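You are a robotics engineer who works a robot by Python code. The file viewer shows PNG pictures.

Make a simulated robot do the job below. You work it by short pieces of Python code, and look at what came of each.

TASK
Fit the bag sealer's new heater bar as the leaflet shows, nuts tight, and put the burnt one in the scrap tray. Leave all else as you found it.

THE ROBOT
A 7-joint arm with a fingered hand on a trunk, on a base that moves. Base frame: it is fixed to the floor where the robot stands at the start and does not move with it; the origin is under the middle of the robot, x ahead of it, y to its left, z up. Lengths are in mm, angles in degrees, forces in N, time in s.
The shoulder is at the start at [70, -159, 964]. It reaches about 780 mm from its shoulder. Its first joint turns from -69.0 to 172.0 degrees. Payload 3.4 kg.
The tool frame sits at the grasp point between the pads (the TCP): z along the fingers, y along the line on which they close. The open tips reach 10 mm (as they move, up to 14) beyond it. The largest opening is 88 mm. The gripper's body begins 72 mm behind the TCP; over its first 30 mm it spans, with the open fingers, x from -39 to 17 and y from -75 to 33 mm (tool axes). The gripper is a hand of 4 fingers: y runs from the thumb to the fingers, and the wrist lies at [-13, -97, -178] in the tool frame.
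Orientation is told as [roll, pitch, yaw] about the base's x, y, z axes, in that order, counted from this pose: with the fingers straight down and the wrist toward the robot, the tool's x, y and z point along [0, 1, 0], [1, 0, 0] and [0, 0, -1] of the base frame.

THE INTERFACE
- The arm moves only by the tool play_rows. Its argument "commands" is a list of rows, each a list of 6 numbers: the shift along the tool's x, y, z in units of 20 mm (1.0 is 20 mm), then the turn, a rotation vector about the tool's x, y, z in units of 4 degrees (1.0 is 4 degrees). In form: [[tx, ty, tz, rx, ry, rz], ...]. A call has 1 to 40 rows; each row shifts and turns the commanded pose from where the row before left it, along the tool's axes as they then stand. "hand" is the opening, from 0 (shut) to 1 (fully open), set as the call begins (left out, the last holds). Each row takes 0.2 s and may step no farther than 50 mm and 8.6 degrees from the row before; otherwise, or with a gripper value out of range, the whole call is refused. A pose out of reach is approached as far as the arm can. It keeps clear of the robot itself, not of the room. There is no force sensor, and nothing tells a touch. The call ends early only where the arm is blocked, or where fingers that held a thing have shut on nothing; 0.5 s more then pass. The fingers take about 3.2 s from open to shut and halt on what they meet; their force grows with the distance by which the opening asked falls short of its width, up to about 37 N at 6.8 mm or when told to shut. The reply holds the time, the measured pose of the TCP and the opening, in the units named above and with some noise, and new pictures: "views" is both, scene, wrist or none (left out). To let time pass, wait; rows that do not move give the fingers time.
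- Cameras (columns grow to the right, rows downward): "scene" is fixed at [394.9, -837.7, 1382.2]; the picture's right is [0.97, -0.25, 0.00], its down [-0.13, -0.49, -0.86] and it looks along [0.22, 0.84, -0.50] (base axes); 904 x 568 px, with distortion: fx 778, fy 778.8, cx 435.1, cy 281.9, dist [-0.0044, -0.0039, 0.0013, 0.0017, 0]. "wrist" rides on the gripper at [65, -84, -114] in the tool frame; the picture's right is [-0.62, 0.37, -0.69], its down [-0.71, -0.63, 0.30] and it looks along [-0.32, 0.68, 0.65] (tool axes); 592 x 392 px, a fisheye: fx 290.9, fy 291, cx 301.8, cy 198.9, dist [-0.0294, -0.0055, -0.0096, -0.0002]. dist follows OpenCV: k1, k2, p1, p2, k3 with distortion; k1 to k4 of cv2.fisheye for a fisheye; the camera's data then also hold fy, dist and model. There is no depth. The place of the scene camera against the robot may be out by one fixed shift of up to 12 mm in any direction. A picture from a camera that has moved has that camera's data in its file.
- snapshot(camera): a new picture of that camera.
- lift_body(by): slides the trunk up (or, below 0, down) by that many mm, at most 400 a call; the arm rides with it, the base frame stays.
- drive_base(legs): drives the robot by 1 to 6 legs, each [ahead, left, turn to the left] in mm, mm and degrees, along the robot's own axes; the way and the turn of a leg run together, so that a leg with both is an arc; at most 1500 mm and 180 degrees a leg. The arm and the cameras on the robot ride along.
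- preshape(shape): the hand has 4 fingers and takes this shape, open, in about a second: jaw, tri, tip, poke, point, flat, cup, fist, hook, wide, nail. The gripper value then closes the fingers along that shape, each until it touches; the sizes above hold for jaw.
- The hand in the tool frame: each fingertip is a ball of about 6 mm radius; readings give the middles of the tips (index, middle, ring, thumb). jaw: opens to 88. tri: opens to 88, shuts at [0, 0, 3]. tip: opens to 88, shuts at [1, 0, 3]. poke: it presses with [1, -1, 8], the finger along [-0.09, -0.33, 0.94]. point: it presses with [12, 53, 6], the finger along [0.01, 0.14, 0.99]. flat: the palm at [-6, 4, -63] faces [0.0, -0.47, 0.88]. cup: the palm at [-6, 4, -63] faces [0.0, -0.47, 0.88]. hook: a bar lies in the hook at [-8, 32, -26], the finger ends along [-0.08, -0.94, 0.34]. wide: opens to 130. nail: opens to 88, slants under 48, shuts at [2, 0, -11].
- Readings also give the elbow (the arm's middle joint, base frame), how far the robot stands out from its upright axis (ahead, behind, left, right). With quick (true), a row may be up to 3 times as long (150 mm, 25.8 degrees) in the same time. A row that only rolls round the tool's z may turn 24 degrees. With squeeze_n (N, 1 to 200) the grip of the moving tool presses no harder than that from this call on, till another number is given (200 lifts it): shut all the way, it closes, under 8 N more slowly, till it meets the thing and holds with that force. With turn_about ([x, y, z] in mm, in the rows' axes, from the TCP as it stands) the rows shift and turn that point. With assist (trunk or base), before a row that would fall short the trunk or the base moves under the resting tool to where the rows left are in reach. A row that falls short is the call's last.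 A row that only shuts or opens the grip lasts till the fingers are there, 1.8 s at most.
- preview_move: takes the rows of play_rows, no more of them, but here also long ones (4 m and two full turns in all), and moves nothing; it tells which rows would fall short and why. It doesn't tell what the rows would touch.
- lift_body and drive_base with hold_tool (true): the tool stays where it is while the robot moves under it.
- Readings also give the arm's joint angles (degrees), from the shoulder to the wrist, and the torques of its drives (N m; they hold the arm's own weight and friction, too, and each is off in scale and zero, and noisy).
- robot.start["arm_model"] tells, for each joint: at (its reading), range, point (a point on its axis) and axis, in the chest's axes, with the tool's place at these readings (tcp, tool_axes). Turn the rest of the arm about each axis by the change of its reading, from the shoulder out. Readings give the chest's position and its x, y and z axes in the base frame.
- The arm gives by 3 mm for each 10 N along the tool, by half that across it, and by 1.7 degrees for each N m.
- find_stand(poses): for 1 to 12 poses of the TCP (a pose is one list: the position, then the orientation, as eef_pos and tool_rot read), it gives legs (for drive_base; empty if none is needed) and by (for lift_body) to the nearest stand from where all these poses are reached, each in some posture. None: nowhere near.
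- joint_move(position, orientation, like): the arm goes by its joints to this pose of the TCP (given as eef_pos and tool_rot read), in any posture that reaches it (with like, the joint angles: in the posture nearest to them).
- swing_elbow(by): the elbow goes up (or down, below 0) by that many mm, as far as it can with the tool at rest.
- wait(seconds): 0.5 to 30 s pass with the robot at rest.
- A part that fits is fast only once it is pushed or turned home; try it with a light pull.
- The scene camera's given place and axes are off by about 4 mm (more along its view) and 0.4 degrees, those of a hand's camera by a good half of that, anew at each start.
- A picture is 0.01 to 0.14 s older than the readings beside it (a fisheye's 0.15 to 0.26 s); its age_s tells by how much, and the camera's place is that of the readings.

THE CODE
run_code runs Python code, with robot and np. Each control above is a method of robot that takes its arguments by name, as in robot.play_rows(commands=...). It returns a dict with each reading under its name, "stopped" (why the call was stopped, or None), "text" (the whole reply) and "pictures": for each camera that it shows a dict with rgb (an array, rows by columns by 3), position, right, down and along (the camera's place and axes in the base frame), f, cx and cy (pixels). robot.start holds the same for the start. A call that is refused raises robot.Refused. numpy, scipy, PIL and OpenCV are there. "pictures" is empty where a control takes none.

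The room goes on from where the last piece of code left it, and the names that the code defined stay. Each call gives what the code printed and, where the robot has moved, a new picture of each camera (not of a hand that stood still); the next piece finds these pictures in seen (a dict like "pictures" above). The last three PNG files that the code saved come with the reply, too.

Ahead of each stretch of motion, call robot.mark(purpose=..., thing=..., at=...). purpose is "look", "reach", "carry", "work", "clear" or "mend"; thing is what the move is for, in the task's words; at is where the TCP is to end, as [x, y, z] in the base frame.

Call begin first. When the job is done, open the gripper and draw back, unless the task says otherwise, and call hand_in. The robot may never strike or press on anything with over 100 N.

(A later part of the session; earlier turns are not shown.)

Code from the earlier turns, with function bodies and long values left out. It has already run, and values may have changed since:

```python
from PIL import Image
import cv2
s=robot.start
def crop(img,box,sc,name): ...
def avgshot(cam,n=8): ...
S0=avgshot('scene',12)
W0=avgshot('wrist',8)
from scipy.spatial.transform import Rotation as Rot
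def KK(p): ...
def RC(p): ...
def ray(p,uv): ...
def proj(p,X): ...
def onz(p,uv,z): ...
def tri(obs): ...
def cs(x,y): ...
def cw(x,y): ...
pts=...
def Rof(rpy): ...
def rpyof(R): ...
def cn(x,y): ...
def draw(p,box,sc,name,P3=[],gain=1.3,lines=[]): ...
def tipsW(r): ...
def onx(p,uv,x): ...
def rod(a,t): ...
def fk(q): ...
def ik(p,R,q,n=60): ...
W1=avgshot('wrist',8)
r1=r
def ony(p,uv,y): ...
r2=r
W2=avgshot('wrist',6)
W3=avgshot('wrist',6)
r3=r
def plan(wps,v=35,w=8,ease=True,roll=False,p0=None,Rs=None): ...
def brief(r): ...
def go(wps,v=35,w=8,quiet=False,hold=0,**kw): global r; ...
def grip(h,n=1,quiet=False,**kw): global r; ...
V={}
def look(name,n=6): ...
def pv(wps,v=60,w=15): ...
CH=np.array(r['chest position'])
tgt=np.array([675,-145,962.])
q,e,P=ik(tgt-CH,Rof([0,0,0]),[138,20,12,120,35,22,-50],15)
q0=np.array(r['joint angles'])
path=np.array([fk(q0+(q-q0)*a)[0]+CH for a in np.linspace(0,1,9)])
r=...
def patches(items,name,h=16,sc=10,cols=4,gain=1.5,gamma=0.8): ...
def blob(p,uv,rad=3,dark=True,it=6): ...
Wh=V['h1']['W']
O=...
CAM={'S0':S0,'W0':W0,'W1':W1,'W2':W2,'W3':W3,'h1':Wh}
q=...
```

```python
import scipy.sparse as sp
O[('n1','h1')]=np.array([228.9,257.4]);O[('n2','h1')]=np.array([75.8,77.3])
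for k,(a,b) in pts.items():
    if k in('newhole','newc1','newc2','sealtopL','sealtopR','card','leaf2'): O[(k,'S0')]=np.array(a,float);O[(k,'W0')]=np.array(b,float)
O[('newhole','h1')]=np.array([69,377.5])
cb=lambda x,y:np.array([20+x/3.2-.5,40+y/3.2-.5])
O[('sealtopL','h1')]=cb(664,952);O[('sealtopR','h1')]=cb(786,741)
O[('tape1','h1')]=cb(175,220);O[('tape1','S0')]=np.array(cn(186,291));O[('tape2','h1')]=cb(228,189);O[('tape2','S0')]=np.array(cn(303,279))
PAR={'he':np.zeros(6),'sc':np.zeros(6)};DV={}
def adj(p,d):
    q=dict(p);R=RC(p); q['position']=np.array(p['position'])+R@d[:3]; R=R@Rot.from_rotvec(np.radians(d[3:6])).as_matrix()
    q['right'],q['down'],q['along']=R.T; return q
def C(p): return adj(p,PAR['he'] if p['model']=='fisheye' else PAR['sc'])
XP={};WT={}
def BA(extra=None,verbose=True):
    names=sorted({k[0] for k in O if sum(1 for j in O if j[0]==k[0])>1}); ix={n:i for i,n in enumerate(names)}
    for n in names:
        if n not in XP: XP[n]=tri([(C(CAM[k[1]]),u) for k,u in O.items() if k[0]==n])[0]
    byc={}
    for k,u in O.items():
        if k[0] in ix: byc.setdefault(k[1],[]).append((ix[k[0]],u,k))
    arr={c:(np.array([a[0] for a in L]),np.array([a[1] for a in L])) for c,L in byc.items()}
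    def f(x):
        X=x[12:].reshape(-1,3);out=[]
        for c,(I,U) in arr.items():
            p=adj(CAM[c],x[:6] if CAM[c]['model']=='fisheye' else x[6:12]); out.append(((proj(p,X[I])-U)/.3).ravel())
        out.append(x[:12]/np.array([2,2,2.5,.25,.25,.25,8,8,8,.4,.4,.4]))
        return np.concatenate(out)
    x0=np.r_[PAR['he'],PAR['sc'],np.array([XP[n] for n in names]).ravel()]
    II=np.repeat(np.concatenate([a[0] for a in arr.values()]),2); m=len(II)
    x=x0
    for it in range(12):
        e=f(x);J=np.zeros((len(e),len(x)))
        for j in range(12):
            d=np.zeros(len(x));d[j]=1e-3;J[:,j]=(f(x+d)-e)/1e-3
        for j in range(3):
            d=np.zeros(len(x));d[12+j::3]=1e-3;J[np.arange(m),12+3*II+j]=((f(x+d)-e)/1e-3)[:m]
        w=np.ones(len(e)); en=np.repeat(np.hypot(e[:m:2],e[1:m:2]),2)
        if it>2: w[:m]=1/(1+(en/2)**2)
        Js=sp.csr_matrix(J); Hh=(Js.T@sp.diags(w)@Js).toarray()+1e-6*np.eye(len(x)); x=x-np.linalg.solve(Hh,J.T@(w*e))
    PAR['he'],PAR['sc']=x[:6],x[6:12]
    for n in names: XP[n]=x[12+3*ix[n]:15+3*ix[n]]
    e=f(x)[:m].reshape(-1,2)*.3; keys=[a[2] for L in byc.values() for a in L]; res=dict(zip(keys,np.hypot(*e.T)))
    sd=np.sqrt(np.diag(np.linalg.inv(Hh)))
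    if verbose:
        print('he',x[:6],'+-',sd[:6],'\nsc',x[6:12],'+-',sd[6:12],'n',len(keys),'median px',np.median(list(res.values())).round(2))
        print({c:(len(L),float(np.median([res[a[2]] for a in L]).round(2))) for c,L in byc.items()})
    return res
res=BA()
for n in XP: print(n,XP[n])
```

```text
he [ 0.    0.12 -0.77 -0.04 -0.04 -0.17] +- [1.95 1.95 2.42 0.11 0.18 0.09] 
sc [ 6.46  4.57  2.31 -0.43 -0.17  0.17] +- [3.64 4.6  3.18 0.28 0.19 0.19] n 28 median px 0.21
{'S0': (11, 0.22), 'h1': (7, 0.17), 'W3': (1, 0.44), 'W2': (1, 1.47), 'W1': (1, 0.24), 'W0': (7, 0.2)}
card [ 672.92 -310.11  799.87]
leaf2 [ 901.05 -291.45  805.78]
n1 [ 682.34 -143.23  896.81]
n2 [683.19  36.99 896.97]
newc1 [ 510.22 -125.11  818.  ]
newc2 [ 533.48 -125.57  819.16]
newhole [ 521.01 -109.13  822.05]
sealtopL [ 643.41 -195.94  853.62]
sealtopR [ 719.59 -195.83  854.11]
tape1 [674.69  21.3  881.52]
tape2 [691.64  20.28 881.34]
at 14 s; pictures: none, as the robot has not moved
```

```python
def ortho(p,X,u,v,hs,step):
    a=np.arange(-hs[0],hs[0]+1e-6,step);b=np.arange(-hs[1],hs[1]+1e-6,step)
    A,B=np.meshgrid(a,b);P=np.array(X)+A.reshape(-1,1)*np.array(u)+B.reshape(-1,1)*np.array(v)
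    U=proj(p,P).reshape(len(b),len(a),2).astype(np.float32)
    return cv2.remap(p['rgb'].astype(np.float32),U[...,0],U[...,1],cv2.INTER_CUBIC),U
def onplane(p,uv,X,n):
    o,d=ray(p,uv);return o+d*((np.array(X)-o)@n)/(d@n)
cS=C(S0);cW=C(Wh)
a=tri([(cS,(580+573/3.5-.5,60+662/3.5-.5)),(cW,(346,77))]);b=tri([(cS,(580+357/3.5-.5,60+958/3.5-.5)),(cW,cb(808,301))]);c=tri([(cS,(580+187/3.5-.5,60+775/3.5-.5)),(cW,cb(617,78))])
print(a,b,c)
nL=np.cross(a[0]-b[0],c[0]-b[0]);nL/=np.linalg.norm(nL);nL*=np.sign(nL[2]);print(nL);XL=b[0]
HM=np.zeros((392,592),np.uint8);cv2.circle(HM,(302,199),290,1,-1);HM[:3]=0;HM[-3:]=0;HM[:,-3:]=0
cv2.fillPoly(HM,[np.array([(400,148),(455,175),(510,225),(540,200),(592,195),(592,392),(450,392),(450,365),(410,290),(330,325),(250,350),(228,325),(255,270),(285,200),(305,165)])],0)
FE={}
def seed(prefix,cam,poly,X,n,N,hs,md=14):
    p=C(CAM[cam]);m=np.zeros(p['rgb'].shape[:2],np.uint8);cv2.fillPoly(m,[np.array(poly)],1)
    g=p['rgb'].mean(2).astype(np.float32)
    for i,u in enumerate(cv2.goodFeaturesToTrack(g,N,.02,md,mask=m,blockSize=7)[:,0]):
        FE[prefix+str(i)]=dict(ref=cam,uv=u.astype(float),X=onplane(p,u,X,np.array(n)),n=np.array(n,float),hs=hs)
seed('L','S0',[(704,85),(895,182),(738,395),(600,240)],XL,nL,45,16,18)
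seed('K','W3',[(110,230),(180,160),(265,118),(315,160),(225,370),(115,300)],[0,0,800.5],[0,0,1],25,14)
seed('T','h1',[(175,95),(190,85),(248,150),(230,168)],[0,0,803],[0,0,1],5,12)
seed('M','W3',[(268,87),(380,8),(478,165),(440,160),(330,160)],XL,nL,30,16,18)
def match(cams,srch=6,thr=.88):
    for nm,f in FE.items():
        n=f['n'];u=np.cross(n,[0,1,0.]);u/=np.linalg.norm(u);v=np.cross(n,u)
        pr=C(CAM[f['ref']]);X=onplane(pr,f['uv'],XP.get(nm,f['X']),n);hs=f['hs'];st=hs/20
        T,_=ortho(pr,X,u,v,(hs,hs),st);T=cv2.GaussianBlur(T,(0,0),1.5)
        O[(nm,f['ref'])]=f['uv']
        for c in cams:
            if c==f['ref']: continue
            O.pop((nm,c),None)
            p=C(CAM[c]);k=int(srch/st)
            if (X-p['position'])@p['along']<20: continue
            I,U=ortho(p,X,u,v,(hs+k*st,hs+k*st),st);Ui=np.round(U[k:-k,k:-k]).astype(int);hh,ww=p['rgb'].shape[:2]
            if Ui.min()<1 or Ui[...,0].max()>ww-2 or Ui[...,1].max()>hh-2: continue
            if p['model']=='fisheye' and not HM[Ui[...,1],Ui[...,0]].all(): continue
            I=cv2.GaussianBlur(I,(0,0),1.5)
            ch=0 if nm[0]=='K' else 1
            m=cv2.matchTemplate(I[...,ch].copy(),T[...,ch].copy(),cv2.TM_CCOEFF_NORMED);j,i=np.unravel_index(m.argmax(),m.shape)
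            if m.max()<thr or min(i,j)==0 or max(i,j)==2*k: continue
            g=np.array([m[j,i+1]-m[j,i-1],m[j+1,i]-m[j-1,i]])/2;xy=(m[j+1,i+1]+m[j-1,i-1]-m[j+1,i-1]-m[j-1,i+1])/4
            Hs=np.array([[m[j,i+1]+m[j,i-1]-2*m[j,i],xy],[xy,m[j+1,i]+m[j-1,i]-2*m[j,i]]]);ev=np.linalg.eigvalsh(-Hs)
            if ev[0]<.12*ev[1]: continue
            d=-np.linalg.solve(Hs,g)
            O[(nm,c)]=proj(p,X+u*(i+d[0]-k)*st+v*(j+d[1]-k)*st)[0]
for it in range(2):
    match(list(CAM)); res=BA()
for n in XP:
    if n not in FE: print(n,XP[n])
K=np.array([XP[n] for n in XP if n[0]=='K']);print(K[:,2],np.array([XP[n] for n in XP if n[0]=='T']))
```

```text
(array([ 973.28, -118.29,  926.06]), [0.8, 0.8]) (array([ 909.18, -118.46,  811.49]), [0.17, 0.17]) (array([908.72,  15.98, 812.32]), [0.04, 0.04])
[-0.87 -0.01  0.49]
he [-0.17  0.19 -1.09 -0.18 -0.34 -0.1 ] +- [1.94 1.94 2.39 0.05 0.08 0.04] 
sc [ 8.02  6.35 -2.1  -0.33 -0.34  0.36] +- [2.7  2.51 2.31 0.09 0.11 0.09] n 279 median px 0.19
{'S0': (55, 0.06), 'h1': (40, 0.06), 'W3': (48, 1.12), 'W2': (46, 0.54), 'W1': (42, 0.2), 'W0': (48, 0.12)}
he [-0.15  0.19 -1.11 -0.15 -0.33 -0.08] +- [1.94 1.94 2.39 0.05 0.08 0.04] 
sc [ 8.11  6.38 -1.85 -0.32 -0.34  0.34] +- [2.69 2.49 2.3  0.08 0.11 0.09] n 279 median px 0.2
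{'S0': (57, 0.06), 'h1': (41, 0.07), 'W3': (47, 1.12), 'W2': (45, 0.53), 'W1': (42, 0.21), 'W0': (47, 0.12)}
card [ 672.74 -309.12  797.05]
leaf2 [ 902.29 -290.3   802.31]
n1 [ 681.65 -142.61  896.13]
n2 [682.2   37.68 897.1 ]
newc1 [ 508.66 -124.31  817.64]
newc2 [ 531.89 -124.9   818.47]
newhole [ 519.5  -108.16  821.65]
sealtopL [ 642.38 -195.44  852.42]
sealtopR [ 718.71 -195.34  852.63]
tape1 [673.68  22.14 881.48]
tape2 [690.65  21.11 881.21]
[ 796.3   796.01  796.06  793.03  793.5   797.57  794.3   798.56  798.03  798.92  798.89  800.71  799.28  799.11  798.8   796.    796.17 5017.9 ] [[ 840.44 -106.76  802.71]
 [ 842.3   -60.11  802.93]
 [ 842.37    1.56  803.18]
 [ 826.24  -91.75  802.99]
 [ 844.02  -40.22  802.91]]
at 14 s; pictures: none, as the robot has not moved
```

```python
N1=np.array([681.7,-142.6,895.]);N2=np.array([682.2,37.5,895.])
robot.mark(purpose='reach',thing='near thumb nut',at=list(N1))
go([(N1+[0,0,35],0),(N1+[0,0,8],0),(N1,0)],v=[10,9,5],hand=0.48)
print(r['fingertips']);look('g1')
print(pv([(N1,80),(N1,160),(N1,80),(N1,0)],w=8))
def show(name,P3=[],lines=[],boxW=(200,130,380,330),hS=45,gain=1.5):
    v=V[name];T=list(tipsC(v))+list(P3)
    draw(C(v['W']),boxW,900/(boxW[2]-boxW[0]),'a.png',T,gain,lines)
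    u=proj(C(v['S']),v['p'])[0].astype(int)
    draw(C(v['S']),(u[0]-hS,u[1]-hS,u[0]+hS,u[1]+hS),400/hS,'b.png',T,gain,lines)
MR=Rot.from_euler('xyz',[24.97,43.87,149.23],degrees=True).as_matrix();MP=np.array([64.7,-83.7,-114.4])
def toolC(W):
    R=RC(W)@MR.T;return W['position']-R@MP,R
def tipsC(v):
    p,R=toolC(v['W']);return p+np.array(v['r']['fingertips'])@R.T
p,R=toolC(V['g1']['W']);print(p,rpyof(R))
show('g1')
```

```text
t 16.7 pos [681.5, -142.8, 894.2] rot [0.2, -0.1, 0.0] err [-0.2 -0.2 -0.8] op 41.6 q [128  22  12 116  28  27 -48] tq [8.92, -1.02, 3.1, -2.07, -0.21, 0.3, -0.08] 
[[7.4, 27.7, 2.9], [-7.1, 27.6, 3.4], [-20.2, -6.2, -45.6], [0.0, -26.7, 2.0]]
(40, 'every row is in reach')
[ 680.88 -142.28  894.1 ] [ 0.14 -0.1  -0.11]
at 17 s; pictures: scene, wrist, a.png, b.png
```

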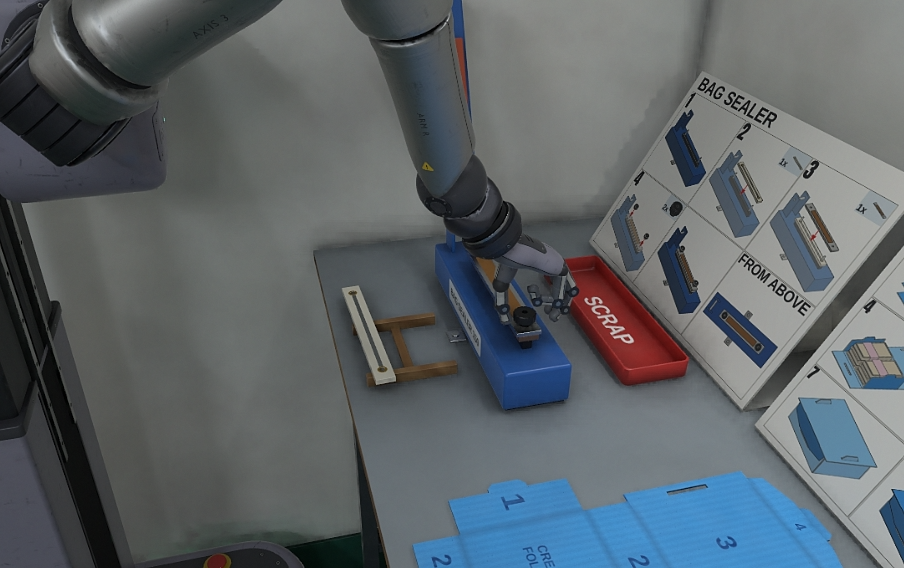

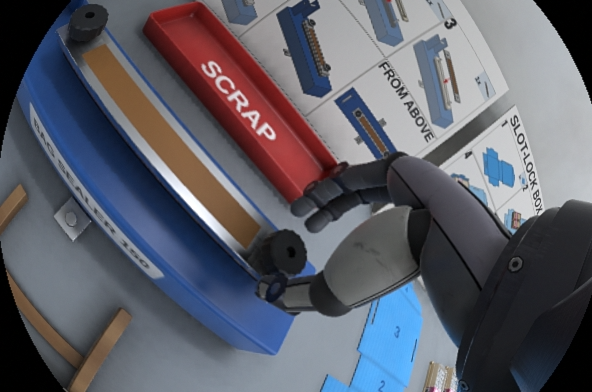

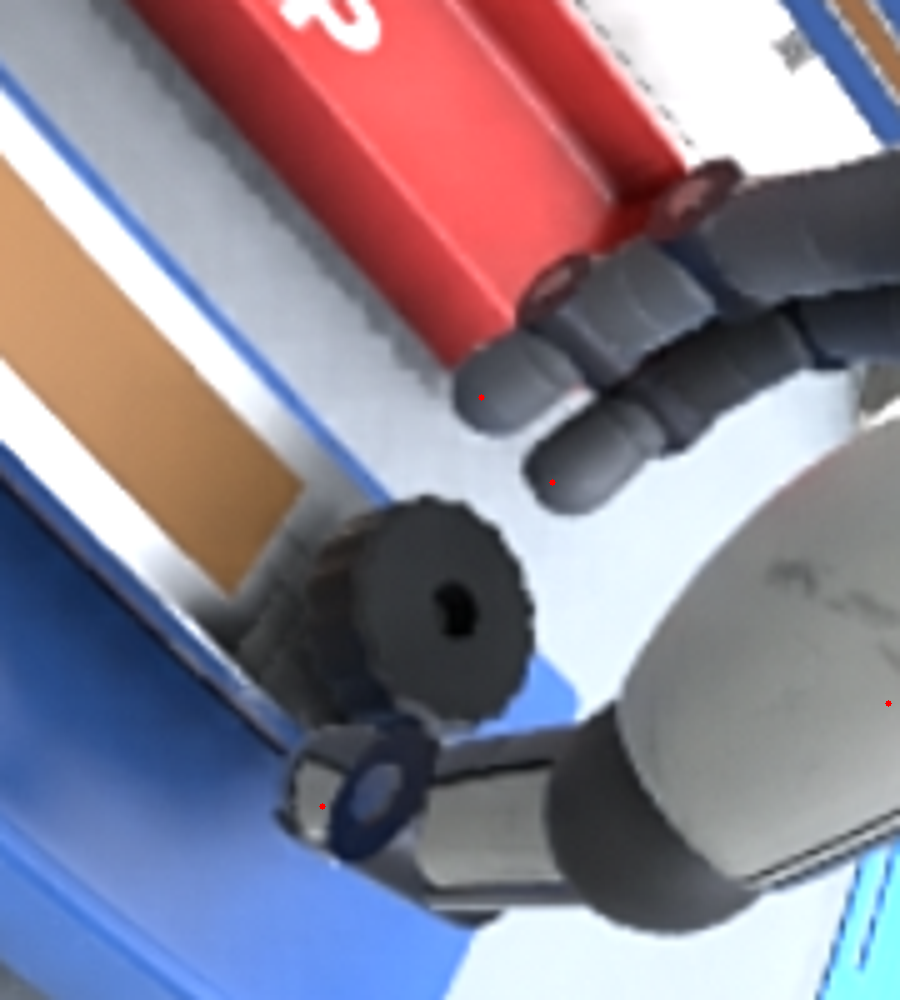

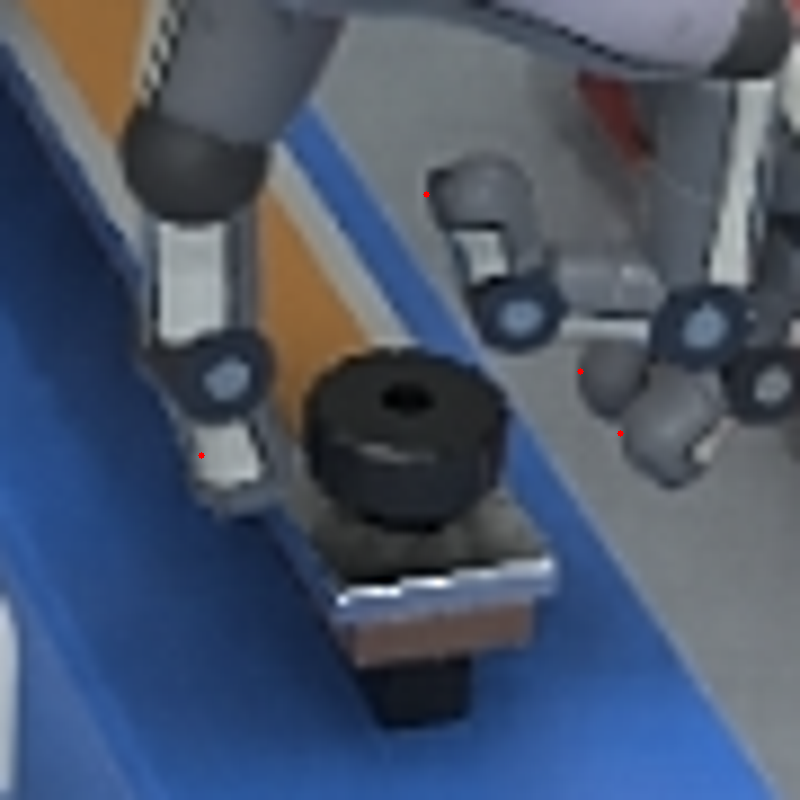

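```python
HO=[]  # (scene/wrist pic, wrist-view name, point in tool frame, uv, sigma px)
def BA(verbose=True,sv=(.6,.1)):
    cnt={}
    for k in O: cnt[k[0]]=cnt.get(k[0],0)+1
    names=sorted(n for n in cnt if cnt[n]>1); ix={n:i for i,n in enumerate(names)}
    for n in names:
        if n not in XP: XP[n]=FE[n]['X'].copy() if n in FE else tri([(CV(k[1]),u) for k,u in O.items() if k[0]==n])[0]
    byc={}
    for k,u in O.items():
        if k[0] in ix: byc.setdefault(k[1],[]).append((ix[k[0]],u,k))
    arr={c:(np.array([a[0] for a in L]),np.array([a[1] for a in L])) for c,L in byc.items()}
    ws=[c for c in CAM if CAM[c]['model']=='fisheye'];iw={c:12+6*i for i,c in enumerate(ws)};nc=12+6*len(ws)
    sig=np.r_[[2,2,3,.25,.25,.25,8,8,8,.4,.4,.4],np.concatenate([[sv[0]*(3 if c[0]=='W' else 1)]*3+[sv[1]*(2 if c[0]=='W' else 1)]*3 for c in ws])]
    def f(x):
        X=x[nc:].reshape(-1,3);out=[]
        B={c:adj(CAM[c],x[iw[c]:iw[c]+6]) for c in ws};P={c:adj(B[c],x[:6]) for c in ws};P['S0']=adj(S0,x[6:12])
        for c,(I,U) in arr.items(): out.append(((proj(P[c],X[I])-U)/.3).ravel())
        for kind,c,t,uv,sg in HO:
            p,R=toolC(B[c]);out.append((proj(P['S0' if kind=='S' else c],p+R@np.array(t))[0]-uv)/sg)
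        out.append(x[:nc]/sig)
        return np.concatenate(out)
    x=np.r_[PAR['he'],PAR['sc'],np.concatenate([DV.get(c,np.zeros(6)) for c in ws]),np.array([XP[n] for n in names]).ravel()]
    II=np.repeat(np.concatenate([a[0] for a in arr.values()]),2); m=len(II)
    for it in range(8):
        e=f(x);J=np.zeros((len(e),len(x)))
        for j in range(nc):
            d=np.zeros(len(x));d[j]=1e-3;J[:,j]=(f(x+d)-e)/1e-3
        for j in range(3):
            d=np.zeros(len(x));d[nc+j::3]=1e-3;J[np.arange(m),nc+3*II+j]=((f(x+d)-e)/1e-3)[:m]
        w=np.ones(len(e)); en=np.repeat(np.hypot(e[:m:2],e[1:m:2]),2)
        w[:m]=1/(1+(en/(2 if it>2 else 10))**2)
        Js=sp.csr_matrix(J); Hh=(Js.T@sp.diags(w)@Js).toarray()+1e-3*np.eye(len(x))*(it<7)+1e-7*np.eye(len(x)); dx=np.linalg.solve(Hh,J.T@(w*e))
        if it<7: x=x-dx
    PAR['he'],PAR['sc']=x[:6],x[6:12]
    for c in ws: DV[c]=x[iw[c]:iw[c]+6]
    for n in names: XP[n]=x[nc+3*ix[n]:nc+3+3*ix[n]]
    E=f(x);e=E[:m].reshape(-1,2)*.3; keys=[a[2] for L in byc.values() for a in L]; res=dict(zip(keys,np.hypot(*e.T)))
    sd=np.sqrt(np.abs(np.diag(np.linalg.inv(Hh))))
    if verbose:
        print('he',x[:6],'+-',sd[:6],'\nsc',x[6:12],'+-',sd[6:12],'n',len(keys),'median px',np.median(list(res.values())).round(2),'hand res',E[m:m+2*len(HO)].round(1))
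        for c,L in byc.items(): print(' ',c,len(L),float(np.median([res[a[2]] for a in L]).round(2)),*( (toolV(c)[0]-toolC(CAM[c])[0],RC(CAM[c])@DV[c][3:]) if c in DV else ()))
    return res
def CV(c): return C(adj(CAM[c],DV[c]) if c in DV else CAM[c])
def toolV(c): return toolC(adj(CAM[c],DV.get(c,np.zeros(6))))
for n in [n for n in XP if n in FE and np.linalg.norm(XP[n]-FE[n]['X'])>40]:
    XP.pop(n)
CAM['g1']=V['g1']['W']
ca=lambda x,y:np.array([200+x/5-.5,130+y/5-.5])
u0=proj(C(V['g1']['S']),V['g1']['p'])[0].astype(int)-45
cbs=lambda x,y:u0+np.array([x,y])*45/400-.5
O[('n1','g1')]=ca(448,610);O[('tape3','g1')]=ca(235,599);O[('tape4','g1')]=ca(304,486);O[('tape3','h1')]=cb(570,686);O[('tape4','h1')]=cb(608,634)
t=V['g1']['r']['fingertips']
HO+=[('W','g1',t[0],ca(501,388),1.5),('W','g1',t[1],ca(570,468),1.5),('S','g1',t[0],cbs(620,378),1.2),('S','g1',t[1],cbs(665,443),1.2)]
match(list(CAM));res=BA()
for n in ['n1','n2','tape1','tape2','tape3','tape4','sealtopL','newhole']: print(n,XP[n])
p,R=toolV('g1');print('nut in tool',R.T@(XP['n1']-p))
```

```text
he [-2.45  1.27 -5.35 -0.04 -0.2  -0.2 ] +- [0.78 0.72 1.14 0.15 0.18 0.15] 
sc [ 0.71  4.49  1.62 -0.4  -0.19  0.14] +- [2.46 2.41 2.76 0.16 0.16 0.19] n 316 median px 0.06 hand res [-0.4  0.2 -0.4  0.6  0.2 -0.4 -0.2 -0.7]
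  S0 57 0.05
  h1 42 0.06 [-0.1  -0.32 -0.71] [ 0.04 -0.    0.  ]
  W3 48 0.05 [ 0.81  1.11 -1.07] [0.   0.05 0.  ]
  W2 47 0.05 [-3.42 -0.14  0.9 ] [-0.02 -0.17 -0.05]
  W1 42 0.05 [-0.7  -0.37  0.32] [-0.07  0.03 -0.06]
  W0 47 0.08 [ 0.56 -0.37 -0.67] [-0.04 -0.06  0.01]
  g1 33 0.06 [0.37 0.37 0.73] [-0.03  0.06  0.05]
n1 [ 676.88 -140.51  896.88]
n2 [677.56  39.04 897.62]
tape1 [669.12  23.47 882.07]
tape2 [686.02  22.45 881.89]
tape3 [ 666.95 -124.05  884.11]
tape4 [ 683.84 -123.57  884.04]
sealtopL [ 638.12 -193.54  853.7 ]
newhole [ 515.51 -106.93  822.31]
nut in tool [ 1.41 -4.37 -2.05]
at 17 s; pictures: none, as the robot has not moved
```

```python
N1=np.array([677.2,-140.7,895.3])
robot.mark(purpose='reach',thing='near thumb nut',at=list(N1))
go([(N1,0)],hand=0,squeeze_n=10,hold=4);print(r['fingertips'])
def addview(name,ba=True):
    look(name);CAM[name]=V[name]['W'];match([name],srch=4)
addview('g2');res=BA()
p,R=toolV('g2');print(p,rpyof(R),'nut in tool',R.T@(XP['n1']-p))
show('g2')
```

```text
t 18.4 pos [676.9, -141.5, 894.5] rot [0.3, 0.0, 0.1] err [-0.3 -0.8 -0.8] op 20.0 q [129  22  12 117  28  28 -47] tq [10.03, -1.2, 2.96, -2.24, -0.14, 0.62, -0.12] 
[[7.5, 13.9, 2.7], [-6.9, 15.0, 2.7], [-20.6, -6.2, -50.1], [0.5, -16.1, 2.7]]
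he [-2.42  1.29 -5.28 -0.04 -0.22 -0.22] +- [0.77 0.72 1.13 0.15 0.17 0.15] 
sc [ 0.62  4.81  2.04 -0.37 -0.18  0.15] +- [2.43 2.39 2.7  0.15 0.15 0.19] n 348 median px 0.05 hand res [-0.4  0.2 -0.4  0.7  0.2 -0.4 -0.2 -0.6]
  S0 57 0.06
  h1 42 0.06 [-0.19 -0.34 -0.63] [ 0.06 -0.01 -0.02]
  W3 48 0.05 [ 0.79  1.16 -1.04] [ 0.02  0.05 -0.02]
  W2 47 0.06 [-3.44 -0.09  0.93] [-0.   -0.17 -0.07]
  W1 42 0.05 [-0.69 -0.33  0.33] [-0.05  0.02 -0.07]
  W0 47 0.08 [ 0.58 -0.31 -0.64] [-0.02 -0.07 -0.  ]
  g1 33 0.05 [0.28 0.37 0.81] [-0.01  0.04  0.02]
  g2 32 0.04 [ 0.19  0.   -0.17] [-0.05  0.03  0.08]
[ 676.82 -140.53  893.64] [ 0.19 -0.02 -0.08] nut in tool [ 0.02 -0.01 -3.35]
at 18 s; pictures: scene, wrist, a.png, b.png
```

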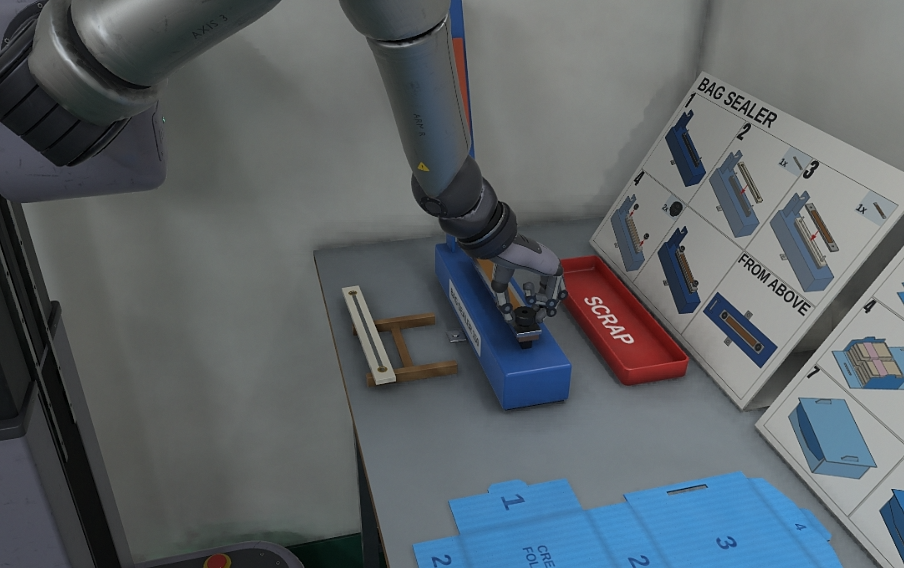

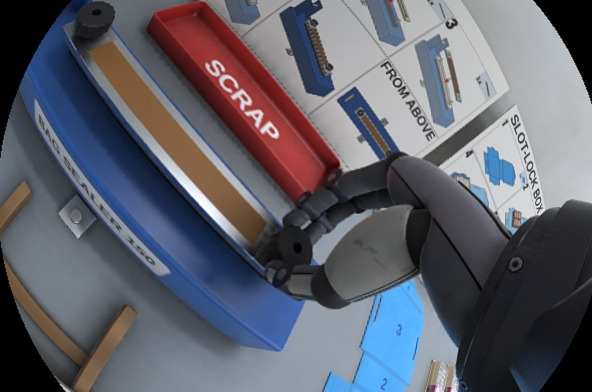

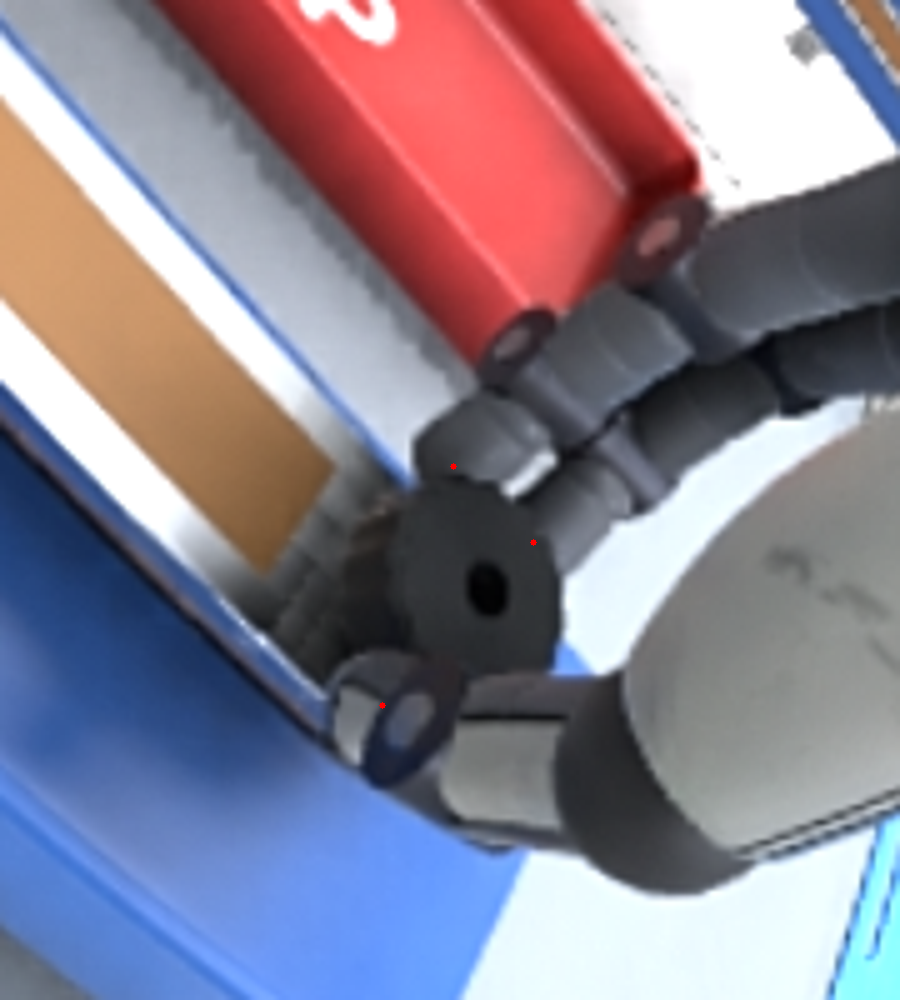

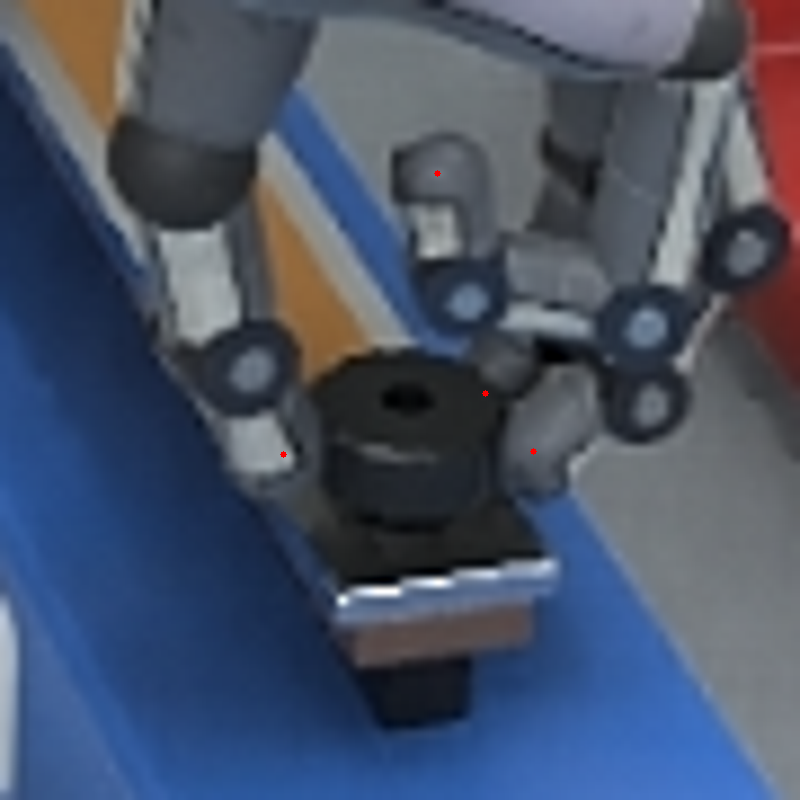

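```python
robot.mark(purpose='work',thing='unscrew the near thumb nut',at=list(N1))
go([(N1+[0,0,.3],72)],w=8,hand=0,squeeze_n=22);print(r['fingertips'])
addview('t1');res=BA(False)
p,R=toolV('t1');print(p,rpyof(R),'nut in tool',R.T@(XP['n1']-p),XP['n1'],PAR)
show('t1')
```

```text
t 21.0 pos [676.5, -140.5, 894.6] rot [0.3, 0.0, 72.0] err [-0.7  0.2 -1. ] op 17.0 q [117  42  27  94 -12 -29 -86] tq [10.44, -2.82, 5.69, -1.48, 0.38, 0.33, -0.1] 
[[7.5, 13.9, 2.7], [-8.5, 13.1, 2.7], [-20.6, -3.3, -55.0], [0.5, -16.1, 2.7]]
[ 677.11 -140.77  894.31] [ 0.3   0.01 72.03] nut in tool [-0.05  0.26 -2.58] [ 677.24 -140.54  896.89] {'he': array([-2.62,  1.27, -4.88,  0.01, -0.16, -0.2 ]), 'sc': array([ 0.38,  4.96,  2.43, -0.37, -0.14,  0.08])}
at 21 s; pictures: scene, wrist, a.png, b.png
```

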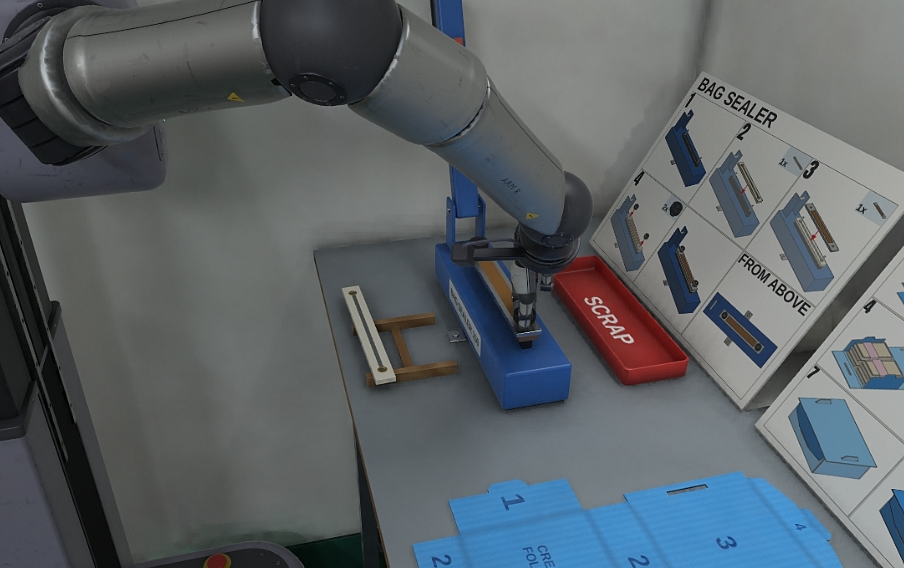

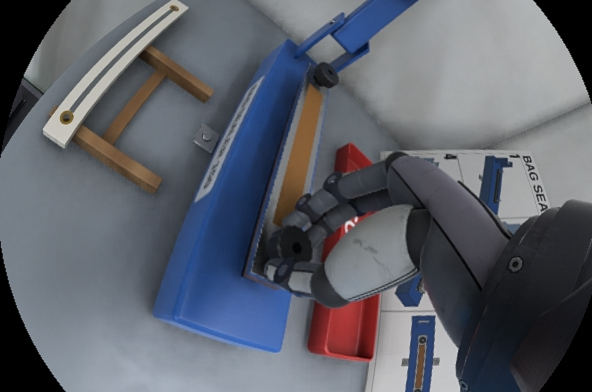

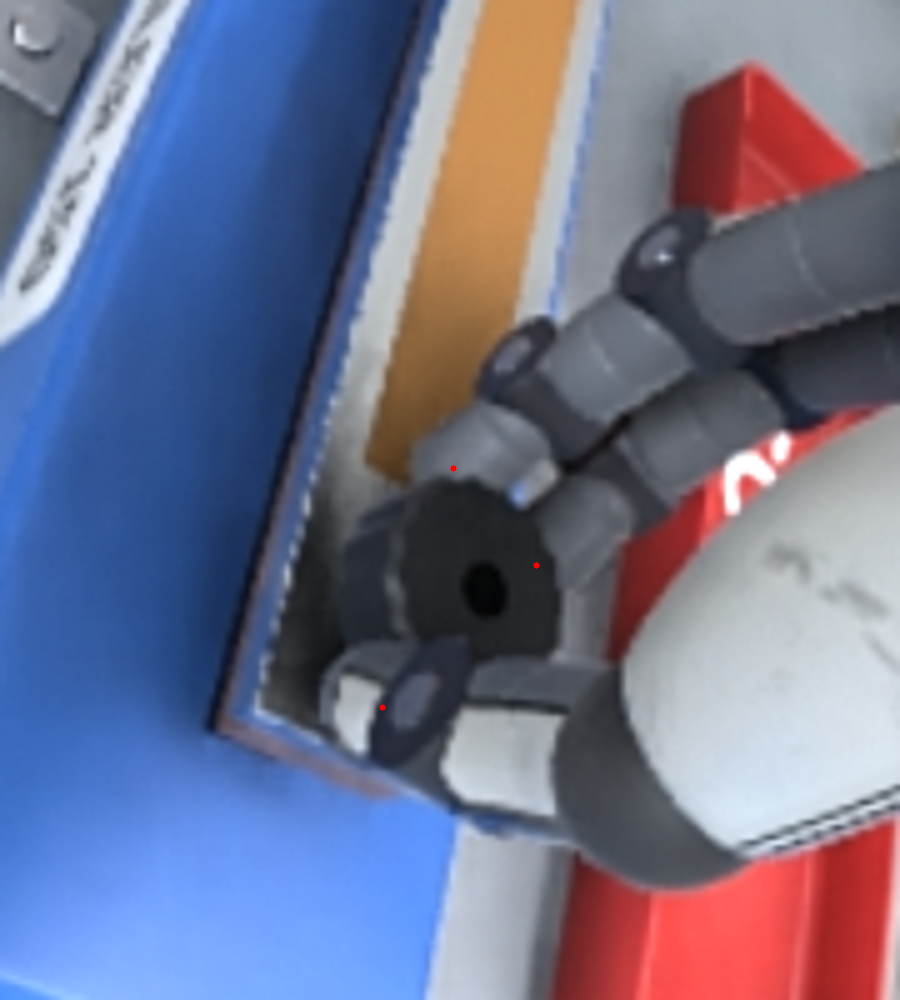

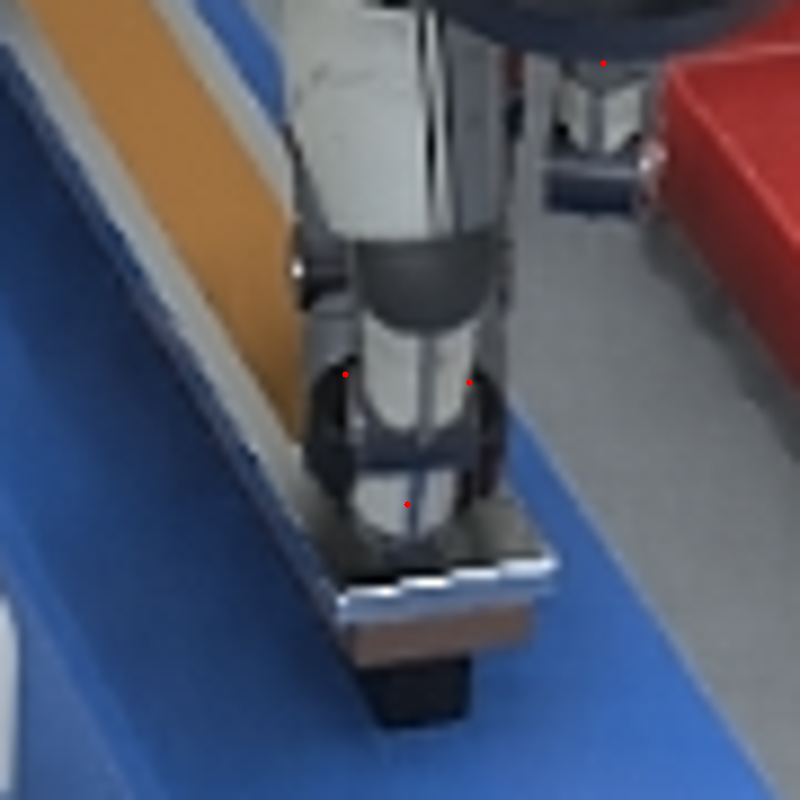

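```python
print(pv([(N1+[0,0,.8],160)],w=12))
go([(N1+[0,0,.8],160)],w=8);print(r['fingertips'])
addview('t2')
grip(0.42)
addview('t3')
go([(N1+[0,0,.8],80),(N1+[0,0,.8],0)],w=16)
addview('t4');res=BA()
for c in ['t2','t3','t4']:
    p,R=toolV(c);print(p,rpyof(R),'nut in tool',R.T@(XP['n1']-p))
print(XP['n1'],XP['n2'])
patches([(c,V[c]['S'],(524.3,318)) for c in ['g1','t2','t3','t4']]+[(c,V[c]['W'],(293,250)) for c in ['g2','t2','t3','t4']],'a.png',h=26,sc=6,gain=2)
for c in ['h1','g1','g2','t2','t3','t4']: print(c,blob(V[c]['S'],(524.3,311),3.5))
```

```text
(8, 'every row is in reach')
t 23.8 pos [677.0, -141.3, 894.4] rot [-0.2, -0.1, 159.8] err [-0.2 -0.6 -1.7] op 17.3 q [  99   21   40   55  -29  -89 -147] tq [12.68, -1.76, 4.81, -2.75, 0.65, 0.02, -0.29] 
[[7.5, 13.9, 2.7], [-8.5, 14.0, 3.3], [-20.6, -3.3, -55.0], [-0.5, -15.9, 1.3]]
t 25.0 pos [677.8, -141.2, 894.1] rot [-0.2, 0.0, 159.8] err [ 0.6 -0.5 -2. ] op 36.3 q [  99   21   40   55  -29  -89 -147] tq [12.15, 0.29, 3.54, -2.36, 0.15, -0.23, -0.09] 
   tips [[7.0, 24.8, 2.9], [-7.2, 24.3, 2.3], [-20.8, -6.3, -47.6], [0.5, -25.2, 1.7]]
t 27.7 pos [676.2, -141.0, 895.9] rot [0.0, -0.2, 0.0] err [-1.  -0.3 -0.2] op 37.3 q [129  21  11 117  26  28 -44] tq [8.97, -1.87, 2.77, -1.85, -0.16, 0.37, -0.15] 
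he [-2.63  1.6  -5.1   0.02 -0.13 -0.25] +- [0.67 0.61 0.81 0.13 0.14 0.12] 
sc [-0.51  3.67  3.02 -0.45 -0.11  0.05] +- [2.24 1.58 2.65 0.09 0.14 0.16] n 392 median px 0.05 hand res [-0.5  0.1 -0.5  0.6  0.2 -0.4 -0.2 -0.6]
  S0 61 0.05
  h1 42 0.05 [-0.38 -0.4  -0.39] [ 0.03 -0.01 -0.04]
  W3 48 0.05 [ 0.68  1.26 -0.68] [ 0.01  0.04 -0.03]
  W2 47 0.06 [-3.56  0.02  1.28] [-0.02 -0.18 -0.08]
  W1 42 0.05 [-0.64 -0.31  0.51] [-0.06  0.01 -0.08]
  W0 47 0.08 [ 0.76 -0.29 -0.47] [-0.03 -0.07 -0.02]
  g1 33 0.05 [0.17 0.24 1.09] [-0.04  0.03  0.  ]
  g2 32 0.04 [ 0.08 -0.12  0.09] [-0.09  0.02  0.05]
  t1 5 0.05 [-0.32  0.18 -0.23] [0.02 0.04 0.03]
  t3 4 0.22 [ 0.15  0.06 -0.16] [ 0.02 -0.02  0.05]
  t4 31 0.03 [ 0.41 -0.05 -0.49] [ 0.07  0.02 -0.  ]
[ 676.45 -141.84  895.21] [ -0.17  -0.21 159.84] nut in tool [-1.08  0.19 -2.09]
[ 677.59 -140.78  895.81] [ -0.16  -0.06 159.91] nut in tool [ 0.31  0.88 -1.49]
[ 676.47 -141.26  895.91] [ 0.04 -0.16 -0.18] nut in tool [ 0.49  0.18 -1.39]
[ 676.65 -140.77  897.3 ] [677.35  38.53 897.76]
h1 [524.27 311.4 ]
g1 [524.24 311.43]
g2 [524.25 311.44]
t2 [524.42 311.18]
t3 [524.43 311.19]
t4 [524.39 311.18]
at 28 s; pictures: scene, wrist, a.png
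```

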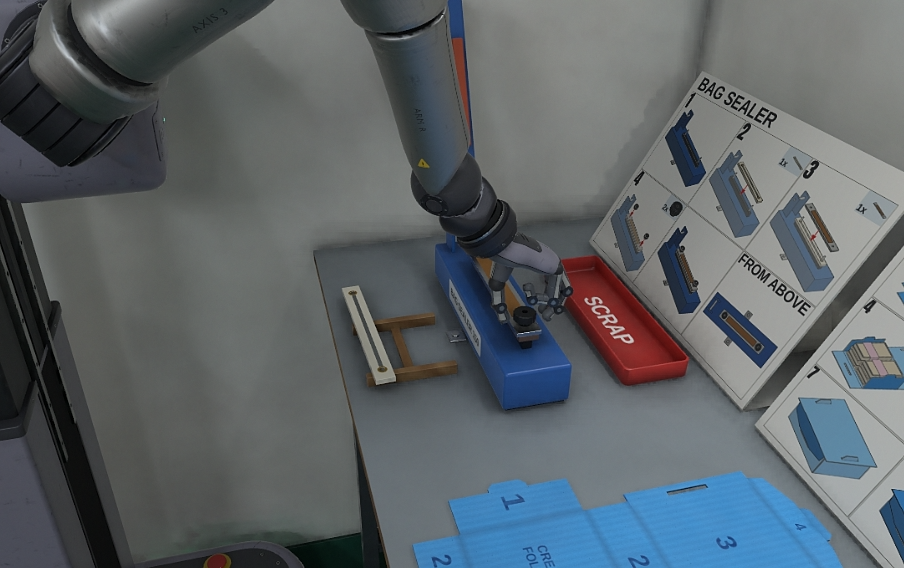

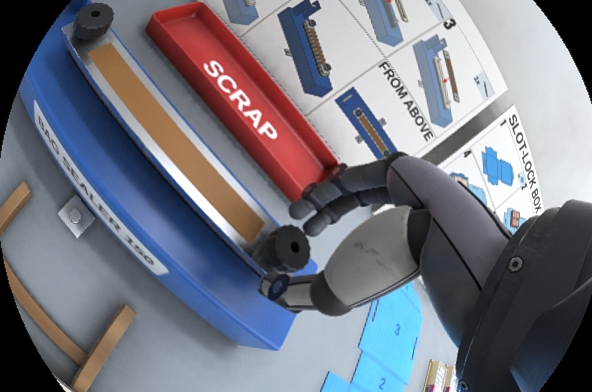

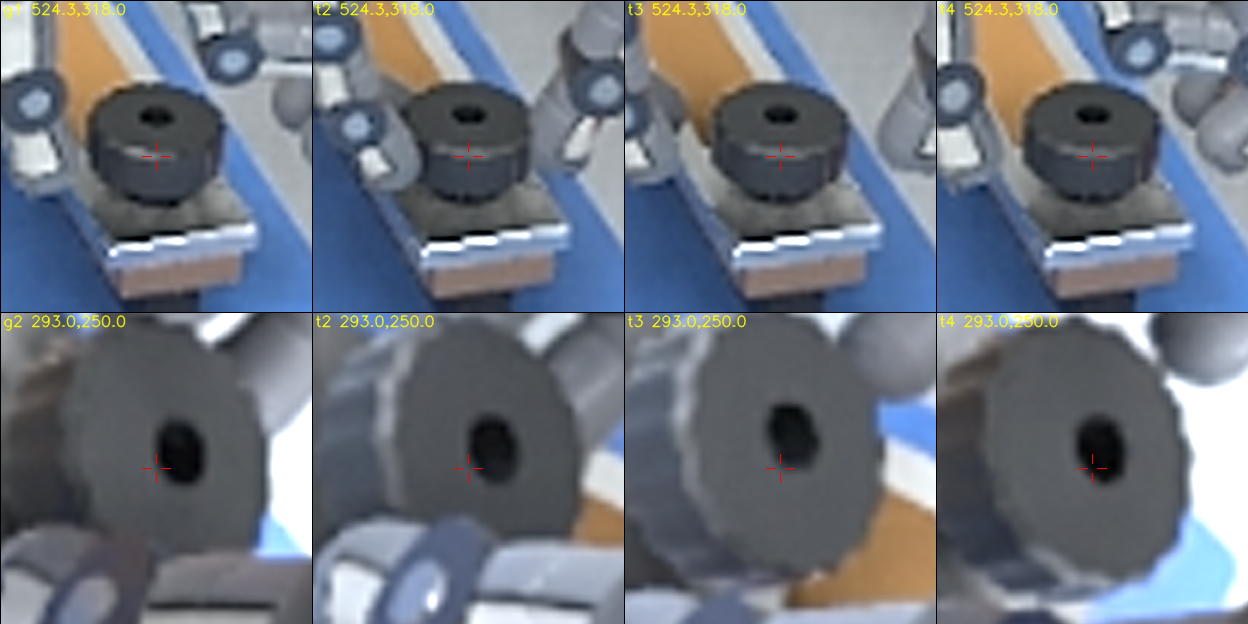

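```python
def nutz(S,xy,z0,rad=3.3):
    p=C(S);u=blob(S,proj(p,[xy[0],xy[1],z0])[0],rad);return ony(p,u,xy[1])
NX1=XP['n1'].copy();NX2=XP['n2'].copy()
z0=nutz(S0,NX1,NX1[2])[2];hz=0.33;turned1=160
for k in range(3):
    robot.mark(purpose='work',thing='unscrew the near thumb nut',at=list(N1))
    grip(0,squeeze_n=14,quiet=True)
    go([(N1+[0,0,hz+1.5],80),(N1+[0,0,hz+3],160)],w=10);turned1+=160
    look('u%d'%k,4);h=nutz(V['u%d'%k]['S'],NX1,z0+hz+.5)[2]-z0;print('turned',turned1,'rise',round(h,2),r['fingertips'])
    if h-hz>1.2 or r['stopped']: break
    hz=h
    grip(0.42,quiet=True)
    go([(N1+[0,0,hz+1.2],80),(N1+[0,0,hz+.2],0)],w=16,quiet=True)
patches([(c,V[c]['S'],(524.3,318)) for c in V if c[0]=='u']+[(c,V[c]['W'],(293,250)) for c in V if c[0]=='u'],'a.png',h=26,sc=6,gain=2,cols=3)
```

```text
t 33.3 pos [676.5, -143.9, 896.9] rot [-0.1, -0.2, 160.1] err [-0.7 -3.2 -1.7] op 17.9 q [  99   21   42   56  -31  -90 -146] tq [14.42, -0.98, 4.49, -3.21, 0.11, 0.06, -0.18] 
turned 320 rise 0.72 [[7.3, 13.5, 3.9], [-8.5, 15.4, 3.1], [-21.0, -3.4, -55.2], [-0.4, -16.4, 3.1]]
t 44.1 pos [677.0, -141.3, 896.2] rot [0.2, -0.3, 159.9] err [-0.2 -0.6 -2.8] op 16.4 q [  98   22   44   55  -32  -90 -145] tq [14.49, -0.95, 5.09, -2.68, 0.56, 0.04, -0.26] 
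turned 480 rise 1.29 [[7.5, 13.0, 3.9], [-8.3, 13.6, 3.3], [-20.8, -4.4, -55.3], [0.0, -17.0, 2.2]]
t 54.1 pos [677.3, -141.6, 897.8] rot [-0.1, -0.3, 160.1] err [ 0.1 -0.9 -1.8] op 19.4 q [  97   23   46   55  -34  -91 -144] tq [13.86, -1.27, 4.44, -2.56, 0.48, -0.55, -0.13] 
turned 640 rise 1.62 [[7.3, 14.5, 3.1], [-6.6, 14.7, 2.8], [-20.6, -3.0, -55.1], [-1.0, -16.0, 1.9]]
at 59 s; pictures: scene, wrist, a.png
```

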